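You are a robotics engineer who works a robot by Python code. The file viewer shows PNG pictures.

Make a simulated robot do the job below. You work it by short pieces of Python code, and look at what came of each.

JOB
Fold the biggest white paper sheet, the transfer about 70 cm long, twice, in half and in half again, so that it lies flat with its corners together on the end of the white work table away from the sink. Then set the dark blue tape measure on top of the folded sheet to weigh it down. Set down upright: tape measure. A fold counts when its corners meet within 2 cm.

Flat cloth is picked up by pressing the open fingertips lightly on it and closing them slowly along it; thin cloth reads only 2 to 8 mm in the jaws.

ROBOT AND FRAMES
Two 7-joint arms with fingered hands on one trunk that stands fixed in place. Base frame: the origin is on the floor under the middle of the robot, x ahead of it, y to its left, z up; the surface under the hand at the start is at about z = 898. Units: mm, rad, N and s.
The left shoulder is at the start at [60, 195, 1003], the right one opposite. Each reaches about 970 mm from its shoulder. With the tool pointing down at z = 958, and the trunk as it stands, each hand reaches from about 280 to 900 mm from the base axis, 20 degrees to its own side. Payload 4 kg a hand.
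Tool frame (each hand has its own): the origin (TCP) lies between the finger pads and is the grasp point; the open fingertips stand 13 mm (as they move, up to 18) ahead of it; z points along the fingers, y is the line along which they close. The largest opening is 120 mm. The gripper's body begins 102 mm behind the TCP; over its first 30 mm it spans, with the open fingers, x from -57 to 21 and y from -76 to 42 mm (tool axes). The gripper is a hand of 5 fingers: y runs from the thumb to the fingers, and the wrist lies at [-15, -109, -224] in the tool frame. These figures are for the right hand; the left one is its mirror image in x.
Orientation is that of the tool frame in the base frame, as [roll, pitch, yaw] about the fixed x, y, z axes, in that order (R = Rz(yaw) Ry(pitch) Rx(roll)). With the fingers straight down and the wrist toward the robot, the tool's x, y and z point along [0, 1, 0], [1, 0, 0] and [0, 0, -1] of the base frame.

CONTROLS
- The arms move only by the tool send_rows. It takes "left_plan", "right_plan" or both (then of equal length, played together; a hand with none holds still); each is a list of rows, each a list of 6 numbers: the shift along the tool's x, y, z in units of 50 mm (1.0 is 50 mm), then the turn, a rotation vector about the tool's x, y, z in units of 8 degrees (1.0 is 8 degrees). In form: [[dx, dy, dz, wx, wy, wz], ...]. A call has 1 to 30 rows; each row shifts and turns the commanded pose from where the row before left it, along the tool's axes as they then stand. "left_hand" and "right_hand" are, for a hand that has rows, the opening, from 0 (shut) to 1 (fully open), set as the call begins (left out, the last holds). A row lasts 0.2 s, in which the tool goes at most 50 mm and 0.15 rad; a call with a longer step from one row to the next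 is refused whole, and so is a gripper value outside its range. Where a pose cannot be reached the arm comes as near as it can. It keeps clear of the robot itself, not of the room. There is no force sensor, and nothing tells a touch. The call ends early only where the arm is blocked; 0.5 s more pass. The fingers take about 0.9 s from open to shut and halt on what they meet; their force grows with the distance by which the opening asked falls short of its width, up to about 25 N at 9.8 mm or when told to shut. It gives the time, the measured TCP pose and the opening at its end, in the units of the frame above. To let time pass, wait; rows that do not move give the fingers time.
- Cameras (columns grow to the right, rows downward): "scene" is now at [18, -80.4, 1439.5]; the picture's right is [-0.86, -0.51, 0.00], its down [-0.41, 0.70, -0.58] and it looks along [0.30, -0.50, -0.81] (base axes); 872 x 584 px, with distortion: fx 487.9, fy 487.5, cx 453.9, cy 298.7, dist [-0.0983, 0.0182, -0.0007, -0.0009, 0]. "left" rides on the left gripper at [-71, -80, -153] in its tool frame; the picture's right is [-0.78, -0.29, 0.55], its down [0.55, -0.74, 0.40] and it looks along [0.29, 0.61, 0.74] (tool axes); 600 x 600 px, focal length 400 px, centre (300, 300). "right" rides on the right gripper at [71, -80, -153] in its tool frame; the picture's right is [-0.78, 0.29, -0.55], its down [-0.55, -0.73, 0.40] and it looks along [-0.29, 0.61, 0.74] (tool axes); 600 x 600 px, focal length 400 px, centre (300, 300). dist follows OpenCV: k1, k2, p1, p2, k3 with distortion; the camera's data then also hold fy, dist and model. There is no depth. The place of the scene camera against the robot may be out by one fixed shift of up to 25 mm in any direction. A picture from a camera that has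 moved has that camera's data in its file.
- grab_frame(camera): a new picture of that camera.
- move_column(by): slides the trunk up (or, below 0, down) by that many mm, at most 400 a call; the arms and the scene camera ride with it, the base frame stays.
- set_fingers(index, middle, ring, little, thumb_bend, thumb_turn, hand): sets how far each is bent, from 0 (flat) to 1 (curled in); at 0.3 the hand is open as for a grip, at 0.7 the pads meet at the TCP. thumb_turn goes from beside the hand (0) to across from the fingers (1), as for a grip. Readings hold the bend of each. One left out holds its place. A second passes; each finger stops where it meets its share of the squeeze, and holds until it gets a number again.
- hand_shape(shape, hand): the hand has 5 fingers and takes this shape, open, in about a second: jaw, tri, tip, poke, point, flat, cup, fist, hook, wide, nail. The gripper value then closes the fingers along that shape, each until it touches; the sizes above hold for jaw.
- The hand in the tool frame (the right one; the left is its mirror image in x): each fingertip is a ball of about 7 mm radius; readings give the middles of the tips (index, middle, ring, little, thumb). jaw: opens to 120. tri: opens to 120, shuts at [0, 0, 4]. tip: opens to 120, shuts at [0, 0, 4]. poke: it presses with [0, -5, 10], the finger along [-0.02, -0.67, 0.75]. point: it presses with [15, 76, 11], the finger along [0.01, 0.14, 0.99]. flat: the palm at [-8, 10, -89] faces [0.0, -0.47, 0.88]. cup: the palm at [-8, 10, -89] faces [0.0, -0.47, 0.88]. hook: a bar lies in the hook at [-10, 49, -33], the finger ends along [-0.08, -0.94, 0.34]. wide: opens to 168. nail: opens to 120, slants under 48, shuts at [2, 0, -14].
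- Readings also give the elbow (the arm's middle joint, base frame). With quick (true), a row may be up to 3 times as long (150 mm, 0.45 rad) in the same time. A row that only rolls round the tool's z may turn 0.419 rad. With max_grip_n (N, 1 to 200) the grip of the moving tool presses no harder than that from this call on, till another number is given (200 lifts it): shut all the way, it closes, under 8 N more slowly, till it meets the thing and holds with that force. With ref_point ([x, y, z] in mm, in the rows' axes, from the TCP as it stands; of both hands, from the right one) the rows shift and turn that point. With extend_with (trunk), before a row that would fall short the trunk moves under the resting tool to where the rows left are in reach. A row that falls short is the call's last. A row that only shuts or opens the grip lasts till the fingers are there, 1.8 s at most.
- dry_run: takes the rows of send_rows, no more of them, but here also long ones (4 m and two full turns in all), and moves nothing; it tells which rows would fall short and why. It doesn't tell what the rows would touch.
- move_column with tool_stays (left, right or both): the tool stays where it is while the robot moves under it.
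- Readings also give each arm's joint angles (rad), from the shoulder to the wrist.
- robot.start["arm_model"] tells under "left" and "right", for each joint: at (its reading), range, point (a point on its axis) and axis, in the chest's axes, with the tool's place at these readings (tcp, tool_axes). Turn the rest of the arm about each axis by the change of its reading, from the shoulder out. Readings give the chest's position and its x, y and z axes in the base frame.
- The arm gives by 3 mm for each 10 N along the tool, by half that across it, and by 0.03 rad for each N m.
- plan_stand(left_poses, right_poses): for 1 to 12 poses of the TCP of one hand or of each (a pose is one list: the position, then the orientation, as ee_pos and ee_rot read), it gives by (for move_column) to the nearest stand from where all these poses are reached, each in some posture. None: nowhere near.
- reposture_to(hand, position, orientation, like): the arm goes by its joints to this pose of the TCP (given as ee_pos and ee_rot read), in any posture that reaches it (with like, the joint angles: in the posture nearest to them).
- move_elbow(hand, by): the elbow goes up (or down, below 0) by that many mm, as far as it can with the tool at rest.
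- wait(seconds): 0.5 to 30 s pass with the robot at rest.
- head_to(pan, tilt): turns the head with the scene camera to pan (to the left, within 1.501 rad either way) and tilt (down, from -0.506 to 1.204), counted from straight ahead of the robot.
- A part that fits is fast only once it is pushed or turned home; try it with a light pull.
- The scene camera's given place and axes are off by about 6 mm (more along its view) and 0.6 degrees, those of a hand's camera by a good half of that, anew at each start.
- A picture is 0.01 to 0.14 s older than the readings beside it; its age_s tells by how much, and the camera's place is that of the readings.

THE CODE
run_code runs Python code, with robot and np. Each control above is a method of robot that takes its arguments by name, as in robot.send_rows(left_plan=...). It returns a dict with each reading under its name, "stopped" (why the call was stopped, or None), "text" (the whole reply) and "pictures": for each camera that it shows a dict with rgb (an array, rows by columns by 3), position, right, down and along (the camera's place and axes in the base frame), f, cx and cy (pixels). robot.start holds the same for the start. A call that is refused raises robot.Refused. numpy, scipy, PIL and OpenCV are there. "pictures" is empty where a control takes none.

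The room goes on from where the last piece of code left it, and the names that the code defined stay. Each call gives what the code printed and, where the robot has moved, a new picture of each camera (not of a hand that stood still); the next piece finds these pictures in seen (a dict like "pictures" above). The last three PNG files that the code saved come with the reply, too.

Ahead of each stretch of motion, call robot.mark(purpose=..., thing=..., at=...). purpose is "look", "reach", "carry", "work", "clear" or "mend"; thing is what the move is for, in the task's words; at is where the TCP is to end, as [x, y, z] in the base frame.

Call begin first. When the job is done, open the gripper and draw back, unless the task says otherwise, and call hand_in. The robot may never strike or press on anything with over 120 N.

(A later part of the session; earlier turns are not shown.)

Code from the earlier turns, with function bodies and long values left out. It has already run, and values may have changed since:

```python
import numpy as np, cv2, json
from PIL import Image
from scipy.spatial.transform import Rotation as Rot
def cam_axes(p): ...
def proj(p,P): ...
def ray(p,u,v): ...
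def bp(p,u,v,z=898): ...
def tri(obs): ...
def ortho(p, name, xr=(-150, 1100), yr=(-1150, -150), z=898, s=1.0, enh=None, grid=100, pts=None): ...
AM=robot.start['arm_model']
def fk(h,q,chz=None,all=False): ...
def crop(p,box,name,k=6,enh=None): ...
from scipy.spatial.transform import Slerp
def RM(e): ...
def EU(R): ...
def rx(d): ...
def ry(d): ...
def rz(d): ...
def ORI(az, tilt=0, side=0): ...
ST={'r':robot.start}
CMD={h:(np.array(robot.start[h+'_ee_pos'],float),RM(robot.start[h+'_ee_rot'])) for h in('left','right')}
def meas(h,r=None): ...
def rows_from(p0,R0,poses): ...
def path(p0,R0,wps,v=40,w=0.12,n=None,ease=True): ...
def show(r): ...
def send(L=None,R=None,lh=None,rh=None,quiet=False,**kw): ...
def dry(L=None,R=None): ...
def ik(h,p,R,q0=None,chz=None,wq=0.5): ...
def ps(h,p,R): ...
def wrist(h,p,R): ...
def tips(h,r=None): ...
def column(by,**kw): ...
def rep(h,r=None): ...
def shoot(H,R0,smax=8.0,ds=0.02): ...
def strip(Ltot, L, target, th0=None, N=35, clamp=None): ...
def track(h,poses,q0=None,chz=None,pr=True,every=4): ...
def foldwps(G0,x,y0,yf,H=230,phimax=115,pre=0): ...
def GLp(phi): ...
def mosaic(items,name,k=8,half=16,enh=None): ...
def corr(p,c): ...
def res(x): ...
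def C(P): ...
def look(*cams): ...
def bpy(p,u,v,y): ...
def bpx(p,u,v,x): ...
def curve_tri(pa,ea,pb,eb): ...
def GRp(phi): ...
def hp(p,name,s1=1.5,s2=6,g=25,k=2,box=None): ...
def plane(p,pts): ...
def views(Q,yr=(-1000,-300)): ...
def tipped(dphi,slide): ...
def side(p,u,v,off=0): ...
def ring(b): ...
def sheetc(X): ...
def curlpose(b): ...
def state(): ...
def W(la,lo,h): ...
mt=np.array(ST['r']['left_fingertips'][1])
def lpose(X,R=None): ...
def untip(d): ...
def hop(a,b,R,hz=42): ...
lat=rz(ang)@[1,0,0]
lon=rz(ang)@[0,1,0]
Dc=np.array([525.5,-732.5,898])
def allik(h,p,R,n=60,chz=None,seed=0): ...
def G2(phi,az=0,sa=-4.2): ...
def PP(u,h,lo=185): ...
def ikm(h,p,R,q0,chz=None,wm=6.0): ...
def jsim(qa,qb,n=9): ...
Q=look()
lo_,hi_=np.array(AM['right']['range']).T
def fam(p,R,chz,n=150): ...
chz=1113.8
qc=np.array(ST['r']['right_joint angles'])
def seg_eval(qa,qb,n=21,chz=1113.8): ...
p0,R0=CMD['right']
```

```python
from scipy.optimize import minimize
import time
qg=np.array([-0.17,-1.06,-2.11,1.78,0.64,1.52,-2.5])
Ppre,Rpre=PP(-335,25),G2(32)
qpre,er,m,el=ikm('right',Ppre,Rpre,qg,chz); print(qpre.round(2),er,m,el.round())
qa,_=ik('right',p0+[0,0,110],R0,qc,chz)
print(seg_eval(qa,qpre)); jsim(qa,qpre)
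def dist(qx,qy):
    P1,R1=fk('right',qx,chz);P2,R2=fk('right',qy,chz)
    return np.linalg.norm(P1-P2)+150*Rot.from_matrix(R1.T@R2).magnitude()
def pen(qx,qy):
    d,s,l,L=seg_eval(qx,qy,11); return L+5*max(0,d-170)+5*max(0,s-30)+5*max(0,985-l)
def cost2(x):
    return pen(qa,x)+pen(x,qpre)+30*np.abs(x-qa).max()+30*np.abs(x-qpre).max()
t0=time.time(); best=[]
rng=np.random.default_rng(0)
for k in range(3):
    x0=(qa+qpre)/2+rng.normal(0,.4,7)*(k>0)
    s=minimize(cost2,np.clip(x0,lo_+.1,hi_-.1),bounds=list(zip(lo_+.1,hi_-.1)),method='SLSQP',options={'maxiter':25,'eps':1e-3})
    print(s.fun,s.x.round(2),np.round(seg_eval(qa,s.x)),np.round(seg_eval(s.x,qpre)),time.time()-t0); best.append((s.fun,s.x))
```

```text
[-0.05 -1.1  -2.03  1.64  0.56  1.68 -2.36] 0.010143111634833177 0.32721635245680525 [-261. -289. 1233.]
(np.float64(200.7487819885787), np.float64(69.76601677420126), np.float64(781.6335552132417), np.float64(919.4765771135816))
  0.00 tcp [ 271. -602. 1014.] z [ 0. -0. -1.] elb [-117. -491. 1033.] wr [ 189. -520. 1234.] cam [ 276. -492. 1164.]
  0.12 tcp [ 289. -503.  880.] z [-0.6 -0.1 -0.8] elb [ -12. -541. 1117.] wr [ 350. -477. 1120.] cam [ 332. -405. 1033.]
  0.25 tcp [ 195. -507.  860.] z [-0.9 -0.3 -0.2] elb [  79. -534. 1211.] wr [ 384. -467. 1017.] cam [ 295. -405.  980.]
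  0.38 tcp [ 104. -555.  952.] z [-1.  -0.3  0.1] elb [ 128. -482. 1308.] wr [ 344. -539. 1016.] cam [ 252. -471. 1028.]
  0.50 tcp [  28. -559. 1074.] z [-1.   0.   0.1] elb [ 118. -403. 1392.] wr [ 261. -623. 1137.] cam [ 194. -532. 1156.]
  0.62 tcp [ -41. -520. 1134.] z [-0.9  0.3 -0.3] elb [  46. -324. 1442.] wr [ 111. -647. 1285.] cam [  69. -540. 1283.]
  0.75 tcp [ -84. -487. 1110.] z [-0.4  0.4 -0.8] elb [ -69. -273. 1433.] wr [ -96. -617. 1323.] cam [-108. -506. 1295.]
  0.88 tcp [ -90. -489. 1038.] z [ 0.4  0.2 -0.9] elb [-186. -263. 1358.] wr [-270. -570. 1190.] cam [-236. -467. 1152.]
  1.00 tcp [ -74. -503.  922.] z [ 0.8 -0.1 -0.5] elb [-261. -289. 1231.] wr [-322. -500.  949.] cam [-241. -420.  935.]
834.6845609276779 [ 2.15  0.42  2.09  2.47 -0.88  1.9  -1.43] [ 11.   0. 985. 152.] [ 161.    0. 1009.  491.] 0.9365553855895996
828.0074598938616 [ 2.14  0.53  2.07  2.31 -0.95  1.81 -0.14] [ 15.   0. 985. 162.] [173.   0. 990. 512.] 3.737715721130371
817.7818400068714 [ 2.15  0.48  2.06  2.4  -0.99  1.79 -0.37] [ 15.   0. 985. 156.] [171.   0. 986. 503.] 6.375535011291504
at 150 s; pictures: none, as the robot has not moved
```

```python
def pen(qx,qy):
    d,s,l,L=seg_eval(qx,qy,11); return L+5*max(0,d-140)+5*max(0,s-25)+5*max(0,1000-l)
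Ppre,Rpre=PP(-340,45),G2(34)
qpre,er,m,el=ikm('right',Ppre,Rpre,qg,chz); print(qpre.round(2),er,m,el.round())
qa,_=ik('right',p0+[0,0,120],R0,qc,chz)
best=[]
for k in range(5):
    x0=np.array([2.0,0.42,1.9,2.3,-0.88,1.7,-1.0])+rng.normal(0,.3,7)*(k>0)
    s=minimize(cost2,np.clip(x0,lo_+.2,hi_-.2),bounds=list(zip(lo_+.2,hi_-.2)),method='SLSQP',options={'maxiter':40,'eps':1e-3})
    print(s.fun,s.x.round(2),np.round(seg_eval(qa,s.x)),np.round(seg_eval(s.x,qpre))); best.append((s.fun,s.x))
qv=min(best,key=lambda b:b[0])[1]
jsim(qa,qv,6); print(); jsim(qv,qpre,9)
```

```text
[ 0.02 -1.08 -1.96  1.67  0.54  1.66 -2.3 ] 0.007965954524889053 0.3439347797391741 [-258. -274. 1249.]
866.2541352766932 [ 2.05  0.03  2.01  2.37 -0.63  1.81 -0.61] [  19.    0. 1000.  231.] [ 142.    0. 1049.  471.]
863.3396435618358 [ 2.05  0.12  2.03  2.37 -0.67  1.81 -0.48] [  20.    0. 1000.  225.] [ 143.    0. 1042.  471.]
866.8750740861934 [ 2.05  0.25  2.06  2.37 -0.75  1.81 -0.45] [  19.    0. 1000.  206.] [ 147.    0. 1027.  476.]
863.7079061638251 [ 2.05  0.16  2.04  2.37 -0.7   1.81 -0.44] [  20.    0. 1000.  218.] [ 145.    0. 1038.  472.]
866.1783230969572 [ 2.05  0.16  2.05  2.37 -0.67  1.81 -0.4 ] [  20.    0. 1000.  227.] [ 143.    0. 1038.  470.]
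  0.00 tcp [ 271. -602. 1024.] z [ 0. -0. -1.] elb [-115. -494. 1039.] wr [ 189. -520. 1244.] cam [ 276. -492. 1174.]
  0.20 tcp [ 270. -563. 1034.] z [-0.3 -0.1 -0.9] elb [ -94. -513. 1135.] wr [ 247. -487. 1271.] cam [ 286. -439. 1173.]
  0.40 tcp [ 256. -530. 1050.] z [-0.6 -0.3 -0.7] elb [ -60. -507. 1228.] wr [ 299. -446. 1281.] cam [ 280. -397. 1179.]
  0.60 tcp [ 235. -499. 1074.] z [-0.7 -0.5 -0.5] elb [ -18. -476. 1313.] wr [ 341. -402. 1277.] cam [ 271. -362. 1195.]
  0.80 tcp [ 214. -466. 1102.] z [-0.8 -0.6 -0.2] elb [  30. -422. 1382.] wr [ 371. -360. 1263.] cam [ 270. -330. 1217.]
  1.00 tcp [ 195. -427. 1130.] z [-0.8 -0.7 -0.1] elb [  78. -350. 1430.] wr [ 391. -321. 1243.] cam [ 278. -298. 1237.]

  0.00 tcp [ 195. -427. 1130.] z [-0.8 -0.7 -0.1] elb [  78. -350. 1430.] wr [ 391. -321. 1243.] cam [ 278. -298. 1237.]
  0.12 tcp [ 161. -435. 1134.] z [-0.9 -0.5 -0. ] elb [  98. -314. 1444.] wr [ 386. -388. 1231.] cam [ 280. -343. 1245.]
  0.25 tcp [ 124. -438. 1154.] z [-1.  -0.3 -0.2] elb [  91. -271. 1457.] wr [ 344. -453. 1269.] cam [ 250. -388. 1282.]
  0.38 tcp [  85. -438. 1174.] z [-0.9 -0.1 -0.4] elb [  54. -231. 1465.] wr [ 260. -503. 1340.] cam [ 180. -421. 1334.]
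  0.50 tcp [  46. -441. 1183.] z [-0.7  0.1 -0.7] elb [  -6. -202. 1460.] wr [ 130. -532. 1400.] cam [  70. -439. 1368.]
  0.62 tcp [   7. -453. 1174.] z [-0.2  0.1 -1. ] elb [ -81. -190. 1438.] wr [ -30. -546. 1402.] cam [ -58. -448. 1349.]
  0.75 tcp [ -33. -475. 1137.] z [ 0.3  0.1 -1. ] elb [-157. -200. 1393.] wr [-184. -552. 1320.] cam [-171. -454. 1261.]
  0.88 tcp [ -65. -499. 1061.] z [ 0.6  0.  -0.8] elb [-220. -231. 1327.] wr [-288. -543. 1163.] cam [-235. -450. 1120.]
  1.00 tcp [ -79. -503.  942.] z [ 0.8 -0.1 -0.6] elb [-258. -274. 1247.] wr [-326. -499.  977.] cam [-245. -419.  961.]
at 150 s; pictures: none, as the robot has not moved
```

```python
Pg,Rg=PP(-258,-5),G2(32)
robot.mark(purpose='reach',thing='overhanging end of the folded transfer sheet',at=[float(v) for v in Pg])
p0,R0=CMD['right']
pr=path(p0,R0,[(p0+[0,0,40],R0),(p0+[-5,8,125],R0)],v=45)
print(dry(R=pr))
```

```text
every row is in reach
right fingertips at the last pose, as now bent (base frame): [[313.0, -643.0, 1031.0], [299.0, -654.0, 1031.0], [287.0, -664.0, 1036.0], [275.0, -674.0, 1054.0], [228.0, -540.0, 1031.0]]
at 150 s; pictures: scene
```

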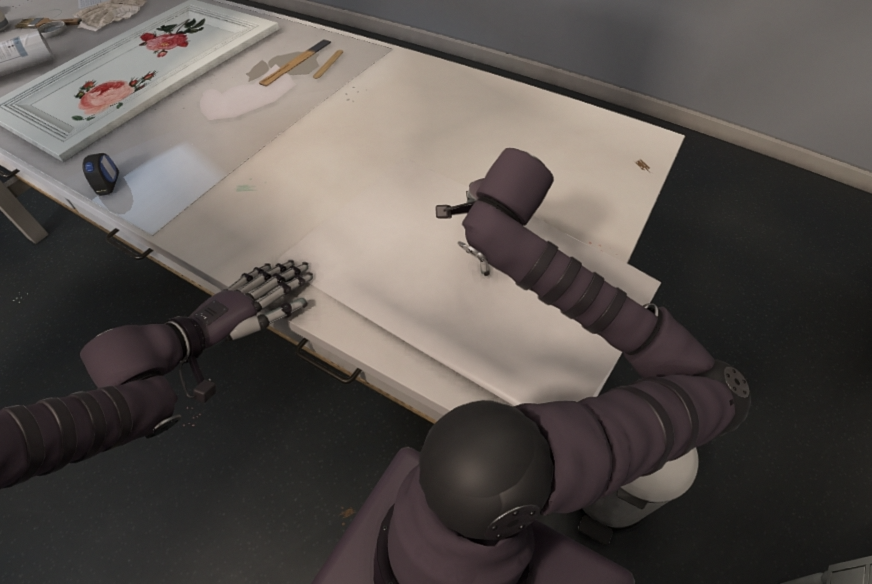

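```python
r=send(R=pr)
qa=np.array(r['right_joint angles']); chz=r['chest position'][2]
Ppre,Rpre=PP(-345,105),G2(42)
qpre,er,m,el=ikm('right',Ppre,Rpre,qg,chz); print(qpre.round(2),er,m,el.round())
best=[]
for k in range(5):
    x0=np.array([2.0,0.3,1.9,2.3,-0.8,1.7,-0.6])+rng.normal(0,.3,7)*(k>0)
    s=minimize(cost2,np.clip(x0,lo_+.2,hi_-.2),bounds=list(zip(lo_+.2,hi_-.2)),method='SLSQP',options={'maxiter':40,'eps':1e-3})
    print(s.fun,s.x.round(2),np.round(seg_eval(qa,s.x)),np.round(seg_eval(s.x,qpre))); best.append((s.fun,s.x))
qv=min(best,key=lambda b:b[0])[1]
jsim(qa,qv,6); print(); jsim(qv,qpre,9)
```

```text
left [ 497.9 -286.2  840.8] [ 2.779e+00  2.000e-03 -6.700e-02] w 114.1 err [-0.9  0.6  5.1] 0.8 q [-0.3   1.14  0.24  1.75 -1.69 -0.42  0.49] elb [ 380.  133. 1254.]
right [ 265.5 -593.6 1034.7] [ 3.112e+00 -2.000e-03  6.520e-01] w 119.8 err [-0.5  0.4  4.2] 0.2 q [ 2.19  1.52  2.28  2.45 -1.94  1.72  0.96] elb [-119. -492. 1049.]
clock 151.3 chest [1.0, -2.5, 1110.0] stopped None
[ 0.22 -1.01 -1.69  1.75  0.48  1.6  -2.12] 0.0028130599890062447 0.41183789076375166 [-242. -229. 1293.]
794.240964817789 [ 1.88  0.25  1.91  2.24 -0.86  1.7  -0.5 ] [  28.    1. 1000.  167.] [ 125.    0. 1028.  477.]
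749.065257115746 [ 2.05  0.16  1.99  2.34 -0.76  1.77 -0.94] [  18.    0. 1000.  162.] [ 120.    0. 1028.  421.]
715.7284063132214 [ 2.05  0.52  1.95  2.28 -1.21  1.81 -0.04] [  22.    2. 1000.  109.] [ 138.    0. 1005.  470.]
730.1328060470252 [ 2.05  0.47  1.97  2.31 -1.14  1.78  0.35] [  26.    1. 1000.  130.] [ 139.    0. 1002.  461.]
750.8897282809127 [ 1.92  0.57  1.95  2.25 -1.17  1.81  0.  ] [  28.    3. 1000.  122.] [ 132.    0. 1000.  494.]
  0.00 tcp [ 264. -592. 1038.] z [ 0. -0. -1.] elb [-121. -493. 1049.] wr [ 182. -509. 1258.] cam [ 269. -482. 1189.]
  0.20 tcp [ 267. -573. 1036.] z [-0.3 -0.1 -1. ] elb [-103. -509. 1115.] wr [ 231. -495. 1270.] cam [ 285. -453. 1178.]
  0.40 tcp [ 262. -560. 1040.] z [-0.5 -0.2 -0.8] elb [ -78. -514. 1180.] wr [ 276. -478. 1275.] cam [ 291. -431. 1172.]
  0.60 tcp [ 251. -551. 1053.] z [-0.7 -0.3 -0.7] elb [ -49. -505. 1242.] wr [ 314. -459. 1276.] cam [ 290. -413. 1173.]
  0.80 tcp [ 240. -542. 1074.] z [-0.8 -0.4 -0.5] elb [ -18. -484. 1301.] wr [ 347. -440. 1274.] cam [ 289. -400. 1184.]
  1.00 tcp [ 229. -533. 1101.] z [-0.8 -0.5 -0.3] elb [  16. -451. 1352.] wr [ 373. -422. 1271.] cam [ 289. -387. 1201.]

  0.00 tcp [ 229. -533. 1101.] z [-0.8 -0.5 -0.3] elb [  16. -451. 1352.] wr [ 373. -422. 1271.] cam [ 289. -387. 1201.]
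  0.12 tcp [ 185. -532. 1082.] z [-0.9 -0.4 -0.1] elb [  67. -422. 1383.] wr [ 388. -461. 1209.] cam [ 287. -411. 1182.]
  0.25 tcp [ 129. -530. 1105.] z [-1.  -0.3 -0. ] elb [  90. -376. 1415.] wr [ 357. -513. 1204.] cam [ 264. -445. 1203.]
  0.38 tcp [  72. -517. 1143.] z [-1.  -0.1 -0.1] elb [  82. -322. 1442.] wr [ 289. -560. 1258.] cam [ 212. -474. 1258.]
  0.50 tcp [  20. -495. 1166.] z [-0.9  0.1 -0.4] elb [  43. -270. 1458.] wr [ 181. -583. 1334.] cam [ 124. -484. 1321.]
  0.62 tcp [ -23. -476. 1164.] z [-0.6  0.2 -0.7] elb [ -22. -229. 1455.] wr [  36. -580. 1383.] cam [   3. -475. 1349.]
  0.75 tcp [ -52. -472. 1137.] z [-0.1  0.2 -1. ] elb [-101. -207. 1428.] wr [-123. -561. 1358.] cam [-123. -457. 1309.]
  0.88 tcp [ -72. -485. 1087.] z [ 0.4  0.1 -0.9] elb [-180. -208. 1373.] wr [-256. -536. 1248.] cam [-215. -440. 1199.]
  1.00 tcp [ -84. -502. 1006.] z [ 0.7 -0.1 -0.7] elb [-242. -229. 1295.] wr [-324. -500. 1075.] cam [-246. -419. 1049.]
at 151 s; pictures: scene, right
```

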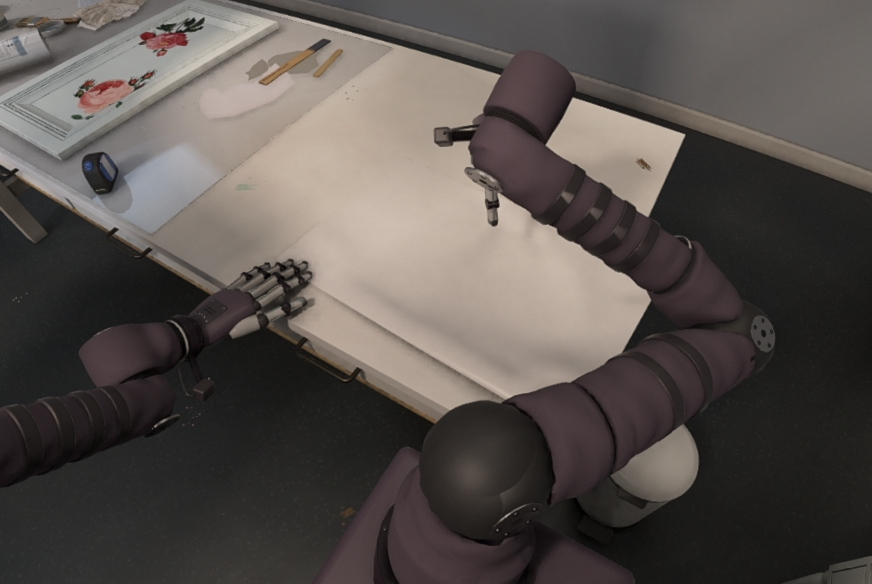

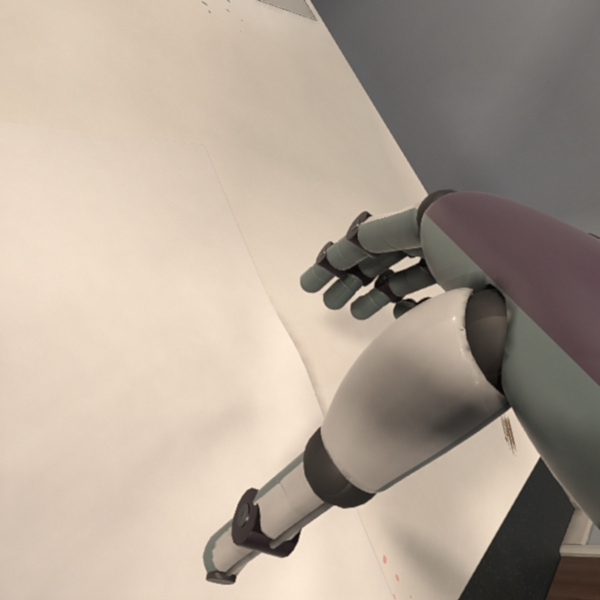

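```python
qv=np.array([2.03,0.32,1.97,2.31,-0.95,1.78,-0.6])
print(np.round(seg_eval(qa,qv)),np.round(seg_eval(qv,qpre)))
Pv,Rv=fk('right',qv,chz); print(Pv.round())
def repost(h,P,R,like):
    r=robot.reposture_to(hand=h,position=[float(v) for v in P],orientation=[float(v) for v in EU(R)],like=[float(v) for v in like])
    ST['r']=r; CMD[h]=(np.array(P,float),R); show(r); return r
try:
    r=repost('right',Pv,Rv,qv)
    q1=np.array(r['right_joint angles']); print(np.round(seg_eval(q1,qpre)))
except robot.Refused as e: print('REF',e)
```

```text
[  21.    0. 1000.  138.] [ 125.    0. 1019.  444.]
[ 232. -496. 1114.]
left [ 498.4 -287.2  841.5] [ 2.782e+00 -1.000e-03 -6.700e-02] w 114.1 err [-0.4 -0.4  5.8] 0.6 q [-0.3   1.15  0.24  1.75 -1.69 -0.42  0.49] elb [ 379.  133. 1255.]
right [ 232.3 -497.8 1114.4] [-1.802 -0.219  2.489] w 119.8 err [-0.1 -1.6  0.5] 0.4 q [ 2.01  0.36  1.98  2.32 -0.96  1.81 -0.58] elb [  45. -418. 1389.]
clock 154.7 chest [1.4, -0.6, 1113.0] stopped None
[ 123.    0. 1015.  441.]
at 155 s; pictures: scene, right
```

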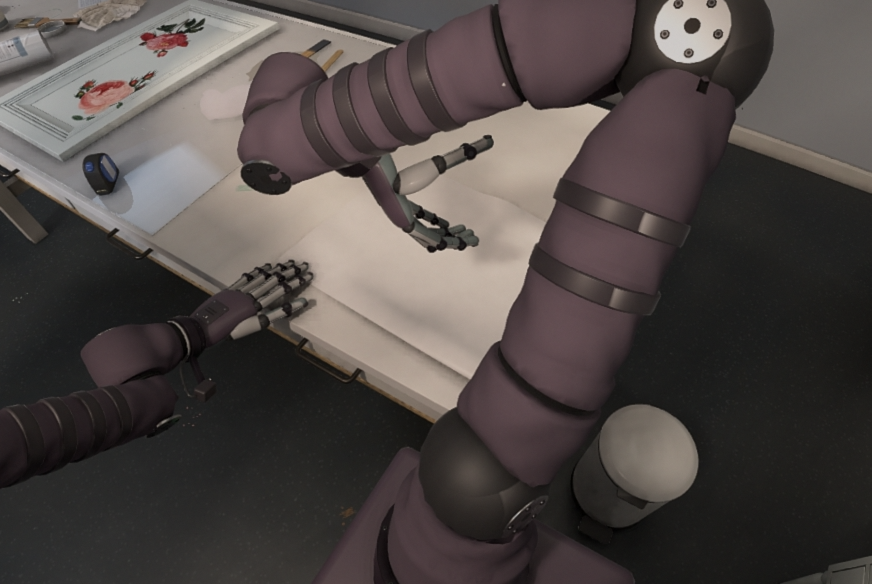

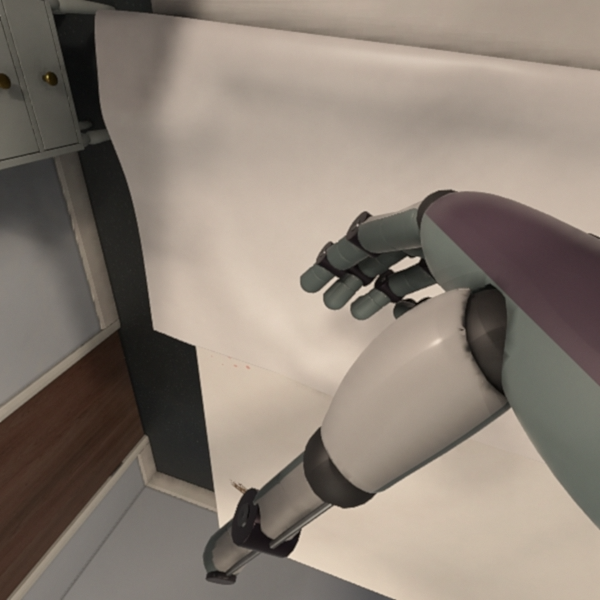

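```python
QA=look()
p=QA['right']
print('cabinet leg',bp(p,82,138,0).round(),bp(p,55,5,0).round())
print('scene cab',[bp(QA['scene'],830,570,z).round() for z in (0,400,800)])
for uv in [(96,13),(100,105),(130,185),(153,329),(196,345),(180,16),(400,48),(599,70)]:
    X=bp(p,*uv,z=899); print(uv,X.round(),np.round(sheetc(X)))
crop(p,(40,0,340,400),'a.png',k=3)
```

```text
cabinet leg [-993. -667.    0.] [-973. -267.    0.]
scene cab [array([-898., -738.,    0.]), array([-658., -565.,  400.]), array([-419., -392.,  800.])]
(96, 13) [ -25. -345.  899.] [-298.  347.    0.]
(100, 105) [ -41. -417.  899.] [-308.  273.    0.]
(130, 185) [ -24. -491.  899.] [-286.  200.    0.]
(153, 329) [ -31. -679.  899.] [-279.   12.    0.]
(196, 345) [  31. -688.  899.] [-216.    8.    0.]
(180, 16) [  57. -346.  899.] [-215.  351.    0.]
(400, 48) [ 235. -362.  899.] [-37. 348.   0.]
(599, 70) [ 362. -371.  899.] [ 91. 349.   0.]
at 155 s; pictures: a.png
```

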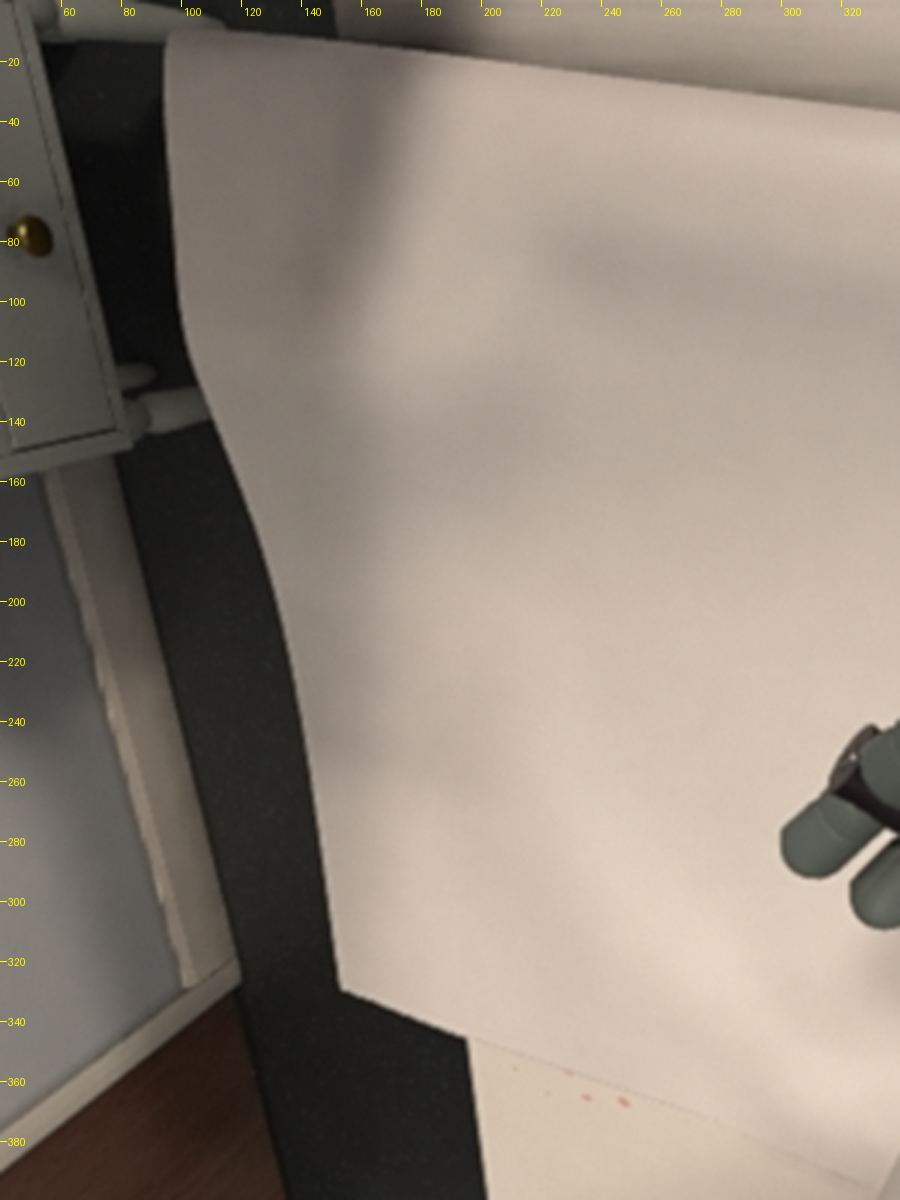

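```python
try:
    r=repost('right',Ppre,Rpre,qpre)
except robot.Refused as e: print('REF',e)
```

```text
left [ 498.1 -287.   841.6] [ 2.781e+00  1.000e-03 -6.200e-02] w 114.1 err [-0.7 -0.2  5.9] 0.8 q [-0.3   1.15  0.24  1.75 -1.69 -0.41  0.49] elb [ 379.  132. 1253.]
right [ -85.2 -502.2 1004.7] [ 2.306 -0.003  1.499] w 119.8 err [-0.9  0.   0.7] 0.2 q [ 0.23 -1.03 -1.67  1.76  0.45  1.58 -2.1 ] elb [-244. -223. 1291.]
clock 162.3 chest [-0.2, -1.1, 1112.6] stopped None
at 162 s; pictures: scene, right
```

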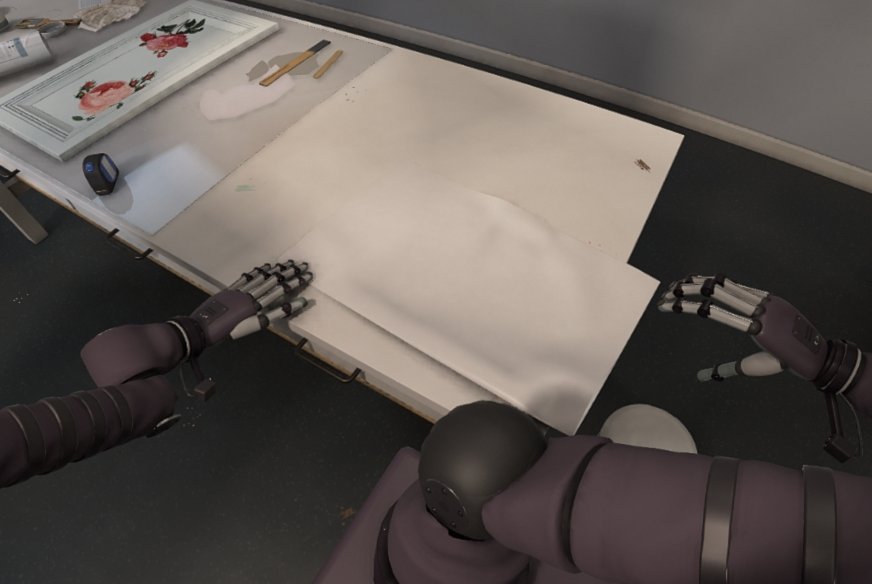

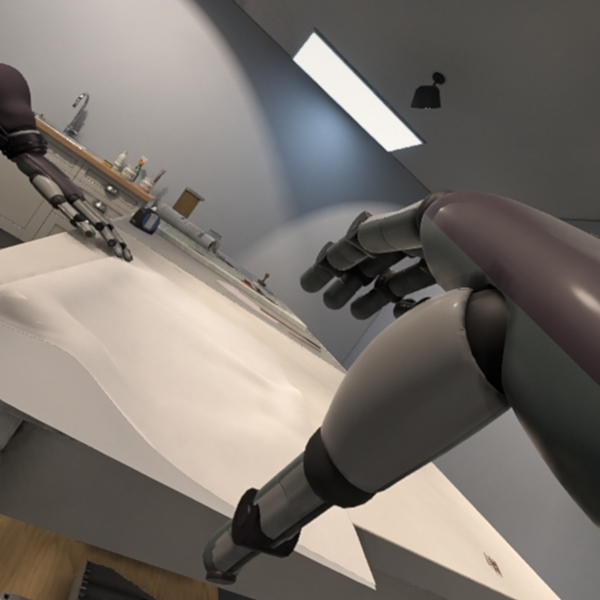

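```python
QB=look()
crop(QB['right'],(0,220,400,600),'a.png',k=3,enh=(60,240))
ortho(QB['scene'],'b.png',xr=(-100,650),yr=(-800,-280),s=1.8,enh=(120,215),pts=[W(a,b,0) for a in(-280,0,280) for b in (0,350)])
crop(QB['scene'],(480,240,700,460),'c.png',k=5,enh=(60,220))
```

```text
at 162 s; pictures: a.png, b.png, c.png
```

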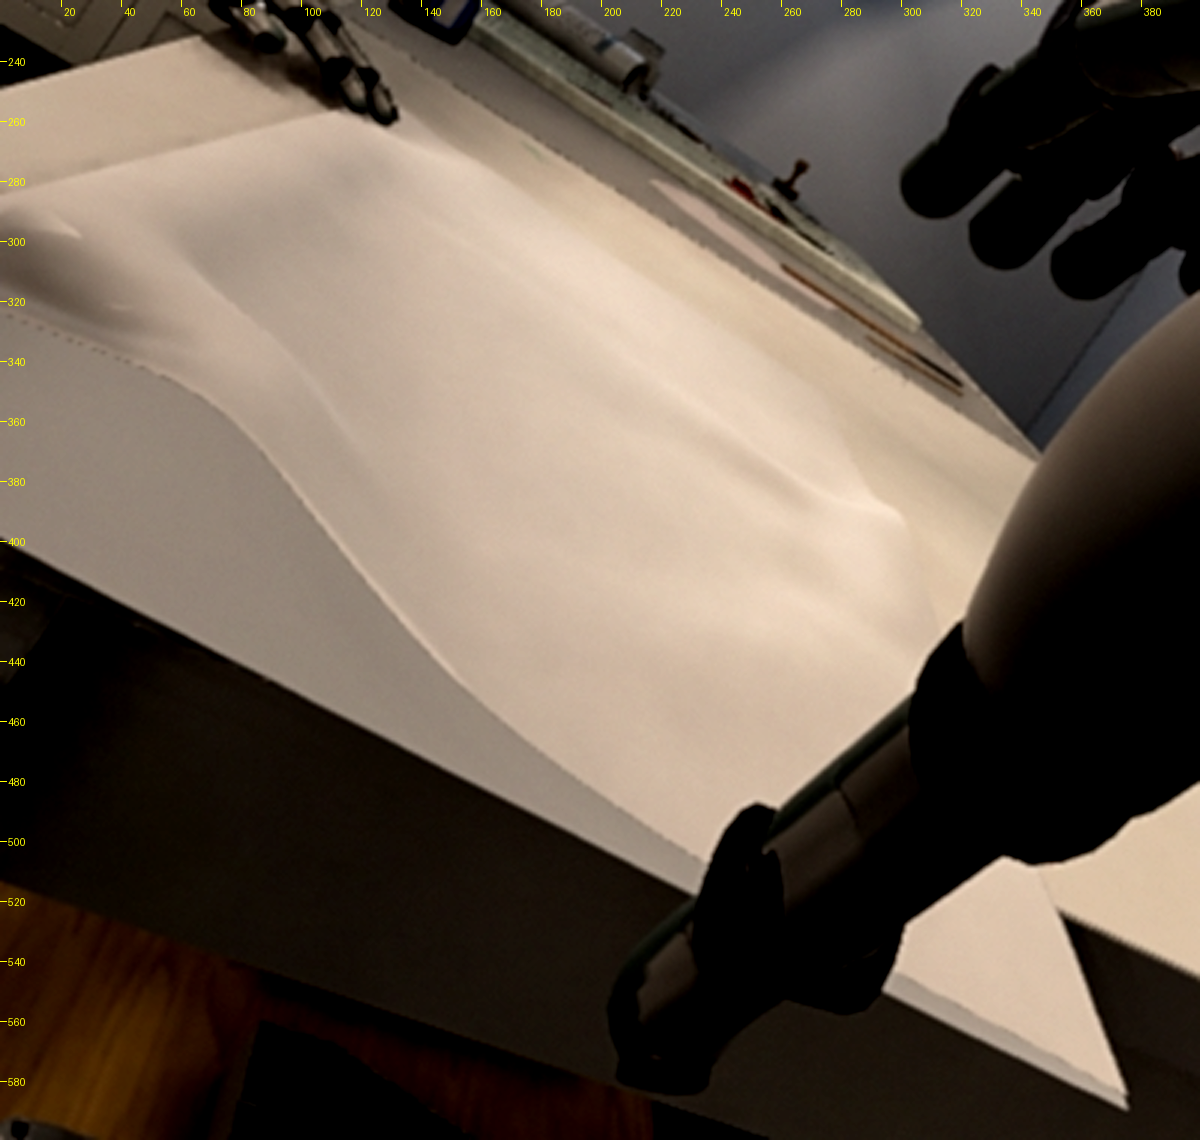

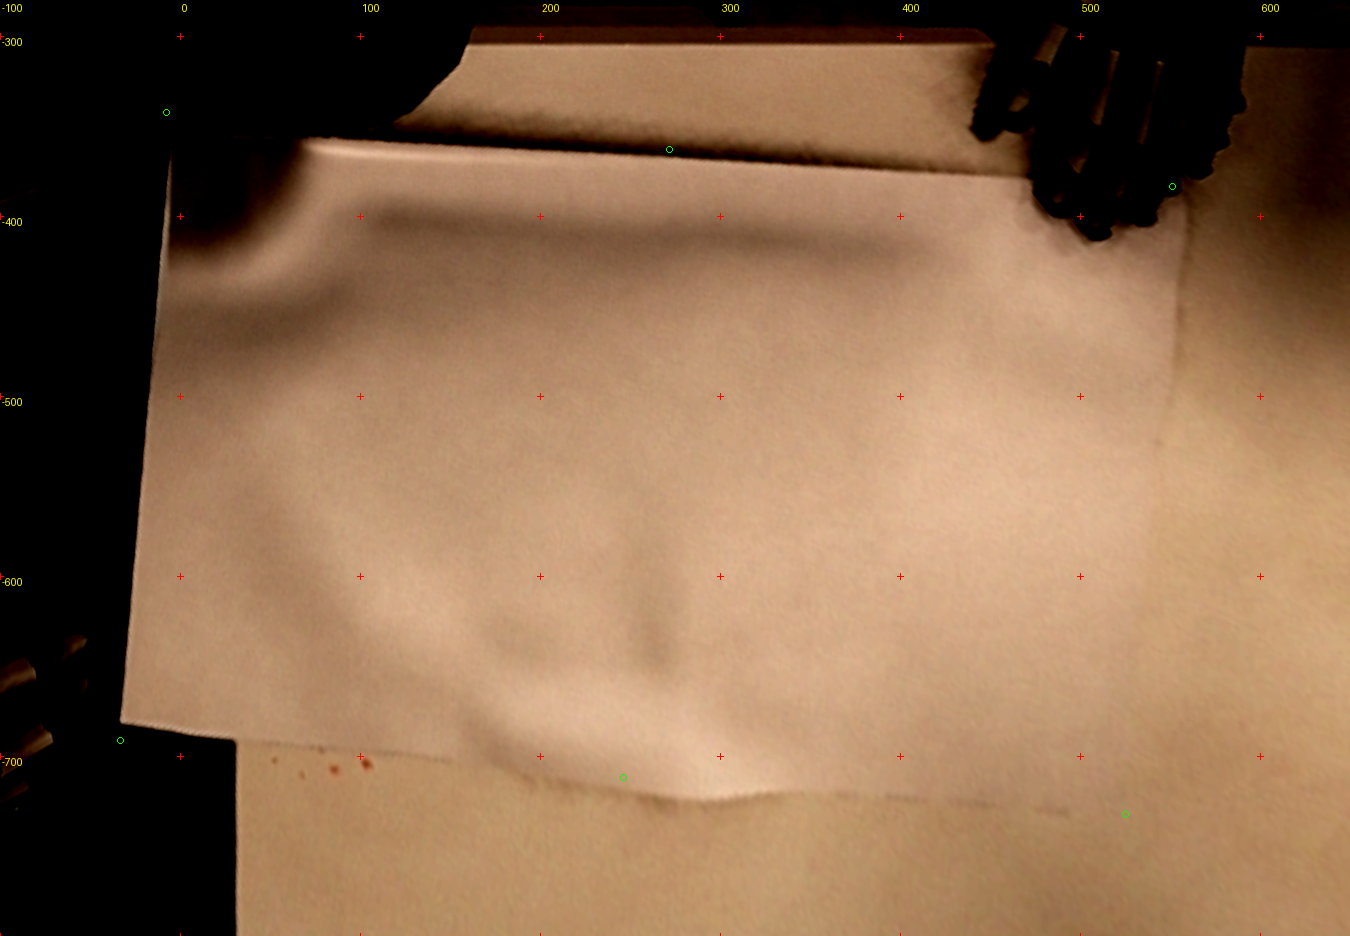

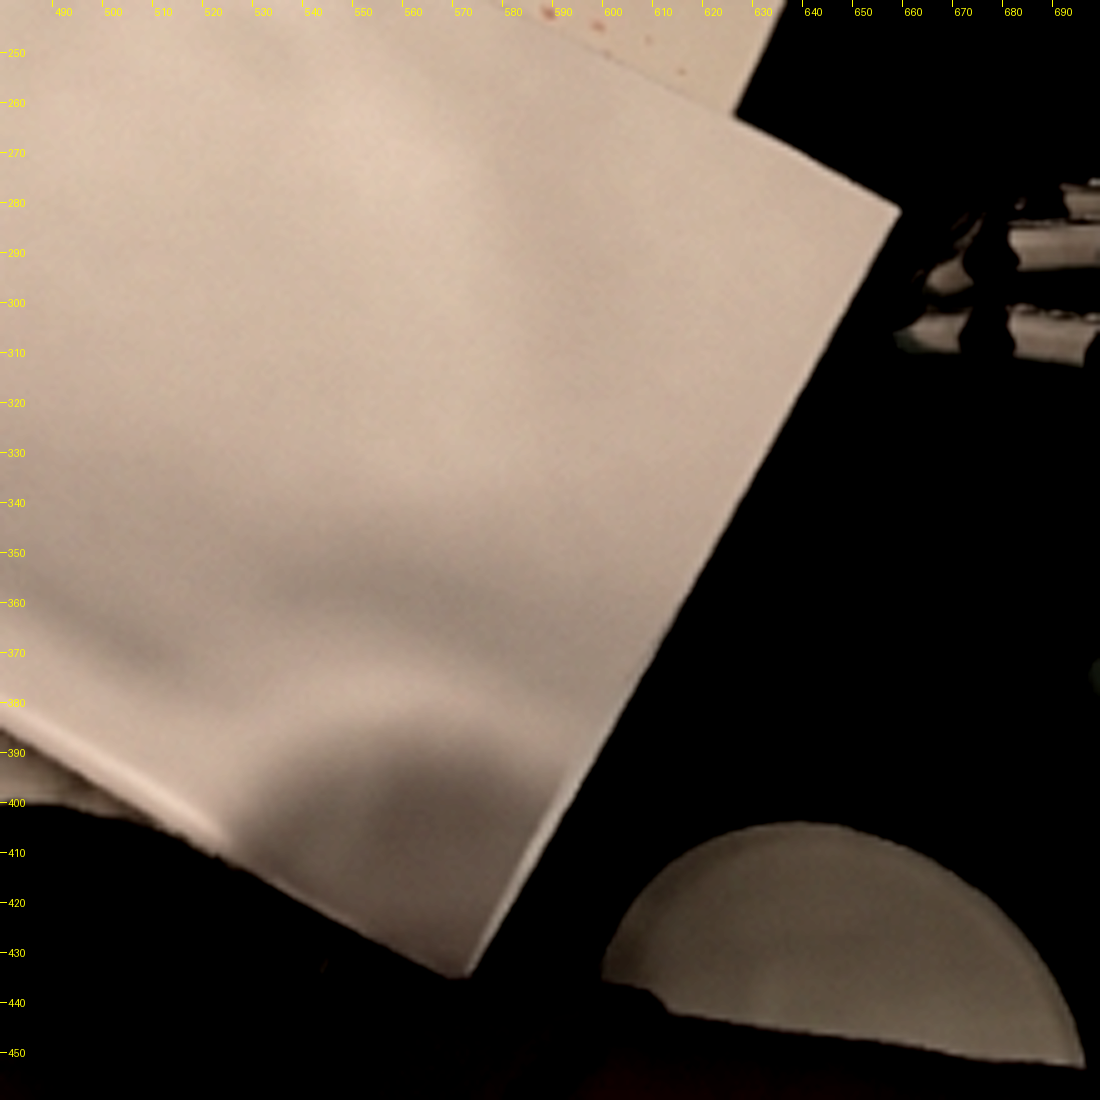

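```python
def bpla(p,u,v,la):
    d=ray(p,u,v); o=np.array(p['position']); n=np.array([lat[0],lat[1],0]); X0=W(la,0,0)
    return o+d*((X0-o)@n)/(d@n)
p=QB['right']
X,e=tri([(QB['right'],375,587),(QB['scene'],659.5,281.5),(QA['right'],153,329)]); print('C',X.round(1),np.round(sheetc(X)),e)
for uv in [(0,323),(30,334),(60,347),(80,362),(110,400),(150,445),(190,478),(230,505),(300,544),(375,585)]:
    print('top',uv,np.round(sheetc(bpla(p,*uv,-280))))
for uv in [(0,400),(100,452),(230,518),(300,552),(375,589)]:
    print('bot',uv,np.round(sheetc(bpla(p,*uv,-280))))
for uv in [(96,13),(100,105),(130,185),(142,250),(153,329)]:
    print('A',uv,np.round(sheetc(bpla(QA['right'],*uv,-280))))
# crease silhouette: right cam (QA) and scene
for uv in [(180,16),(400,48),(599,70)]:
    print([np.round(sheetc(bp(QA['right'],*uv,z=z))) for z in (899,909,919)])
for uv in [(480,385),(420,352),(380,330),(340,306)]:
    print('s',[np.round(sheetc(bp(QB['scene'],*uv,z=z))) for z in (899,909,919)])
for uv in [(0,283),(50,271),(110,257)]:
    print('r',[np.round(sheetc(bp(QB['right'],*uv,z=z))) for z in (899,909,919)])
crop(QB['scene'],(270,200,530,420),'c.png',k=5,enh=(110,220))
Image.fromarray(QB['left']['rgb']).save('a.png')
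```

```text
C [ -33.8 -682.   894.7] [-282.    9.   -4.] [array([ 3.7, -0.8]), array([-0.6,  1. ]), array([ 0.7, -0.6])]
top (0, 323) [-280.  314.   37.]
top (30, 334) [-280.  299.   40.]
top (60, 347) [-280.  284.   41.]
top (80, 362) [-280.  271.   39.]
top (110, 400) [-280.  246.   28.]
top (150, 445) [-280.  211.   14.]
top (190, 478) [-280.  179.    6.]
top (230, 505) [-280.  146.    2.]
top (300, 544) [-280.   85.   -2.]
top (375, 585) [-280.   11.   -6.]
bot (0, 400) [-280.  293.   -1.]
bot (100, 452) [-280.  233.   -3.]
bot (230, 518) [-280.  140.   -6.]
bot (300, 552) [-280.   82.   -7.]
bot (375, 589) [-280.    9.   -8.]
A (96, 13) [-280.  347.   20.]
A (100, 105) [-280.  280.   31.]
A (130, 185) [-280.  203.    7.]
A (142, 250) [-280.  126.    1.]
A (153, 329) [-280.   11.   -1.]
[array([-215.,  351.,    0.]), array([-209.,  351.,   10.]), array([-202.,  351.,   20.])]
[array([-37., 348.,   0.]), array([-36., 348.,  10.]), array([-34., 348.,  20.])]
[array([ 91., 349.,   0.]), array([ 88., 349.,  10.]), array([ 86., 349.,  20.])]
s [array([-131.,  344.,    0.]), array([-133.,  348.,   10.]), array([-135.,  353.,   20.])]
s [array([-27., 349.,   0.]), array([-31., 353.,  10.]), array([-35., 357.,  20.])]
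s [array([ 47., 353.,   0.]), array([ 42., 357.,  10.]), array([ 37., 361.,  20.])]
s [array([129., 354.,   0.]), array([123., 358.,  10.]), array([117., 362.,  20.])]
r [array([-136.,  366.,    0.]), array([-161.,  359.,   10.]), array([-187.,  351.,   20.])]
r [array([-37., 362.,   0.]), array([-70., 355.,  10.]), array([-102.,  348.,   20.])]
r [array([191., 352.,   0.]), array([143., 345.,  10.]), array([ 95., 339.,  20.])]
at 162 s; pictures: c.png, a.png
```

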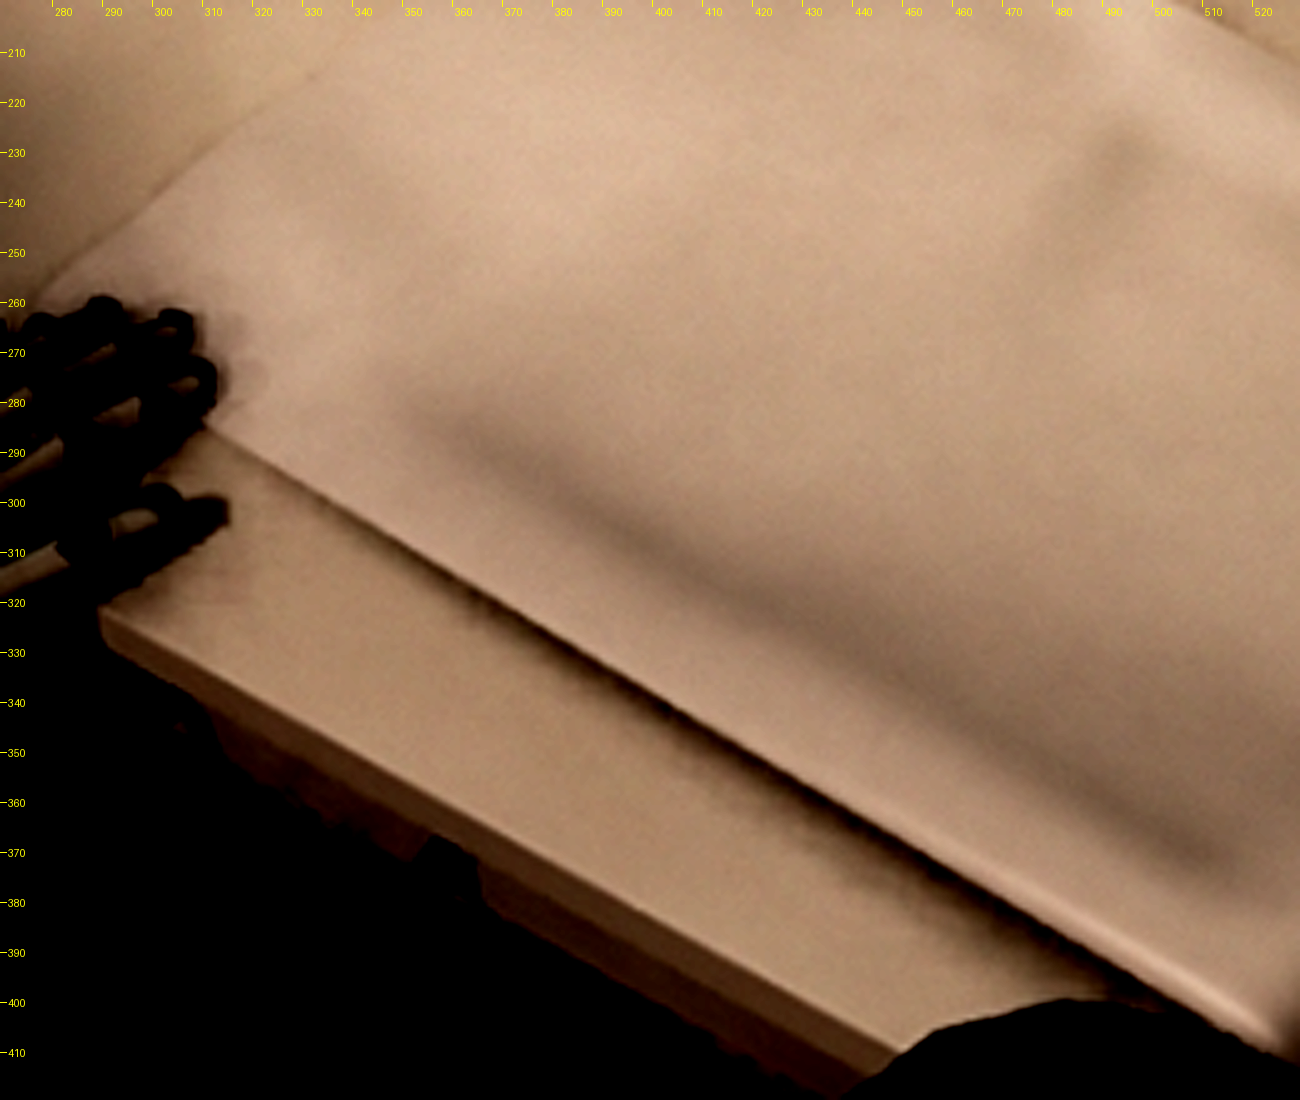

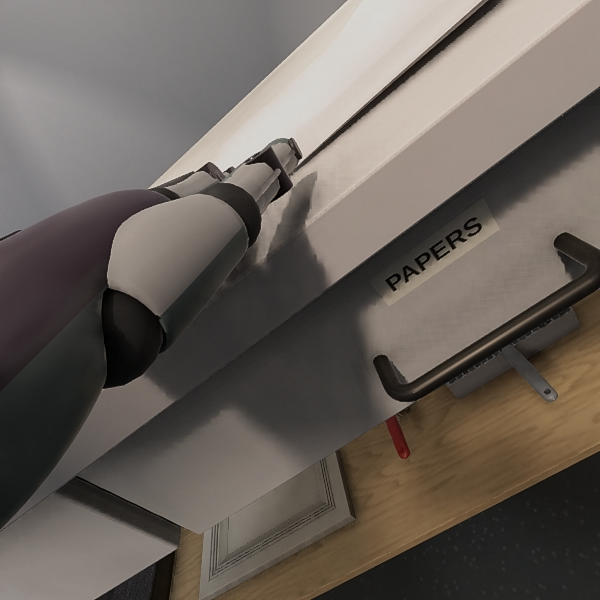

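```python
print(lat,lon,Dc,mt)
ang=-5.0
lat=np.array([np.cos(np.radians(ang)),np.sin(np.radians(ang)),0])[:len(lat)]; lon=np.array([-np.sin(np.radians(ang)),np.cos(np.radians(ang)),0])[:len(lon)]
Dc=np.array([525,-733,899.])[:len(Dc)]
def PP(u,h,lo=180): return W(u,lo,h)
def G2(phi,az=0): return rz(ang)@ry(phi)@ORI(az,90)
ft=np.array(ST['r']['left_fingertips'])
for az,ti,si in [(-157,0,0),(-157,0,10),(-157,0,-10),(-160,5,-12),(-160,5,12)]:
    R=ORI(az,ti,si); P,_=lpose(W(13,290,7),R); T=P+[0,0,3.5]+ft@R.T
    print(az,ti,si,[np.round(sheetc(t)).tolist() for t in T],'cam',np.round(sheetc(P+R@[-71,-80,-153])),'wr',np.round(sheetc(wrist('left',P,R))))
```

```text
[ 0.99731448 -0.0732382   0.        ] [0.0732382  0.99731448 0.        ] [ 525.5 -732.5  898. ] [ 10.9 129.1 -19.8]
-157 0 0 [[13.0, 317.0, 14.0], [14.0, 291.0, 8.0], [32.0, 275.0, 12.0], [65.0, 266.0, 27.0], [33.0, 367.0, 40.0]] cam [159. 460. 137.] wr [225. 398. 208.]
-157 0 10 [[12.0, 318.0, 10.0], [14.0, 291.0, 7.0], [31.0, 276.0, 16.0], [63.0, 270.0, 34.0], [31.0, 371.0, 30.0]] cam [149. 480. 120.] wr [208. 430. 205.]
-157 0 -10 [[14.0, 315.0, 18.0], [14.0, 291.0, 8.0], [32.0, 274.0, 9.0], [66.0, 264.0, 19.0], [36.0, 361.0, 50.0]] cam [171. 439. 149.] wr [242. 367. 204.]
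-160 5 -12 [[16.0, 315.0, 18.0], [14.0, 291.0, 8.0], [32.0, 274.0, 7.0], [66.0, 261.0, 14.0], [44.0, 360.0, 47.0]] cam [191. 431. 132.] wr [263. 356. 181.]
-160 5 12 [[14.0, 318.0, 8.0], [14.0, 291.0, 7.0], [31.0, 276.0, 16.0], [64.0, 269.0, 33.0], [36.0, 372.0, 23.0]] cam [165. 480.  98.] wr [228. 432. 183.]
at 162 s; pictures: none, as the robot has not moved
```

```python
RLr=ORI(-158,0,14)
mt=ft[1].copy(); mt=np.array([10.8,129.2,-20.8])
pl0,Rl0=CMD['left']
Lpin=lpose(W(13,288,3),RLr)
def lmid(X,R): return lpose(X,R)
Rm=Slerp([0,1],Rot.from_matrix([Rl0,RLr]))
Lw=[(pl0+[0,0,38],Rl0),lpose(W(130,305,62),Rm(0.55).as_matrix()),lpose(W(15,288,48),RLr),lpose(W(13,288,22),RLr)]
Pg,Rg=PP(-258,-2),G2(31)
Rw=[(PP(-325,25),G2(34)),(PP(-295,2),G2(31)),(Pg,Rg)]
pL=path(pl0,Rl0,Lw,v=40,w=0.12); n=len(pL); print(n)
pR=path(*CMD['right'],Rw,n=n)
print(dry(L=pL,R=pR))
arc=path(Pg,Rg,[(PP(-245,70),G2(42)),(PP(-180,180),G2(62)),(PP(-65,247),G2(82)),(PP(65,245),G2(105)),(PP(165,180),G2(125)),(PP(250,35),G2(140))],v=45)
o=track('right',pR+arc,every=3)
o=track('left',pL,every=3)
```

```text
13
every row is in reach
left fingertips at the last pose, as now bent (base frame): [[286.0, -396.0, 920.0], [285.0, -421.0, 919.0], [301.0, -437.0, 929.0], [332.0, -446.0, 950.0], [309.0, -343.0, 937.0]]
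right fingertips at the last pose, as now bent (base frame): [[44.0, -504.0, 952.0], [42.0, -521.0, 952.0], [37.0, -537.0, 955.0], [21.0, -551.0, 965.0], [-29.0, -504.0, 839.0]]
   0 [ -84. -502.  995.] e 0 [ 0.21 -1.06 -1.69  1.75  0.44  1.58 -2.11] elb [-251. -225. 1281.] wr [-324. -499. 1061.]
   3 [ -76. -501.  954.] e 0 [ 0.14 -1.16 -1.76  1.74  0.41  1.55 -2.16] elb [-269. -232. 1241.] wr [-320. -496. 1004.]
   6 [ -60. -501.  922.] e 0 [ 0.08 -1.25 -1.81  1.73  0.39  1.53 -2.2 ] elb [-280. -238. 1206.] wr [-307. -494.  955.]
   9 [ -28. -504.  900.] e 0 [ 0.03 -1.31 -1.83  1.77  0.38  1.46 -2.24] elb [-284. -248. 1180.] wr [-276. -497.  922.]
   12 [   5. -507.  897.] e 0 [ 0.   -1.31 -1.82  1.84  0.4   1.38 -2.26] elb [-283. -256. 1179.] wr [-243. -500.  919.]
   15 [  31. -509. 1004.] e 0 [ 0.27 -0.91 -1.51  2.06  0.55  1.24 -2.14] elb [-216. -234. 1332.] wr [-200. -504. 1097.]
   18 [ 111. -516. 1105.] e 0 [ 0.71 -0.66 -0.77  2.12  0.62  1.11 -1.76] elb [-105. -194. 1427.] wr [ -75. -515. 1271.]
   21 [ 229. -526. 1146.] e 0 [ 0.91 -0.49 -0.12  2.01  0.41  0.96 -1.2 ] elb [ -25. -211. 1457.] wr [ 110. -531. 1365.]
   24 [ 340. -536. 1142.] e 0 [ 0.95 -0.16  0.31  1.78 -0.05  1.03 -0.58] elb [  56. -292. 1453.] wr [ 303. -548. 1388.]
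   27 [ 437. -545. 1068.] e 0 [ 0.76  0.31  0.38  1.48 -0.46  1.25 -0.2 ] elb [ 171. -387. 1388.] wr [ 481. -563. 1312.]
   30 [ 503. -550.  955.] e 0 [ 0.64  0.76  0.33  1.12 -0.62  1.4  -0.13] elb [ 281. -415. 1279.] wr [ 596. -574. 1185.]
   31 [ 511. -551.  934.] e 0 [ 0.63  0.83  0.33  1.04 -0.64  1.43 -0.13] elb [ 296. -415. 1257.] wr [ 611. -575. 1161.]
   0 [ 499. -287.  860.] e 0 [-0.33  1.11  0.2   1.74 -1.75 -0.44  0.59] elb [ 371.  128. 1267.] wr [ 526. -110. 1033.]
   3 [ 493. -295.  898.] e 0 [-0.49  1.08  0.01  1.6  -2.07 -0.69  0.8 ] elb [ 350.   95. 1289.] wr [ 546. -135. 1081.]
   6 [ 477. -317.  911.] e 0 [-0.61  1.14 -0.08  1.4  -2.29 -0.91  0.83] elb [ 338.   56. 1282.] wr [ 552. -185. 1108.]
   9 [ 427. -356.  919.] e 0 [-0.75  1.2  -0.12  1.27 -2.44 -1.04  0.8 ] elb [ 313.   11. 1278.] wr [ 513. -258. 1131.]
   12 [ 402. -369.  895.] e 0 [-0.8   1.27 -0.12  1.21 -2.51 -1.08  0.73] elb [ 304.  -13. 1263.] wr [ 488. -292. 1115.]
at 162 s; pictures: scene
```

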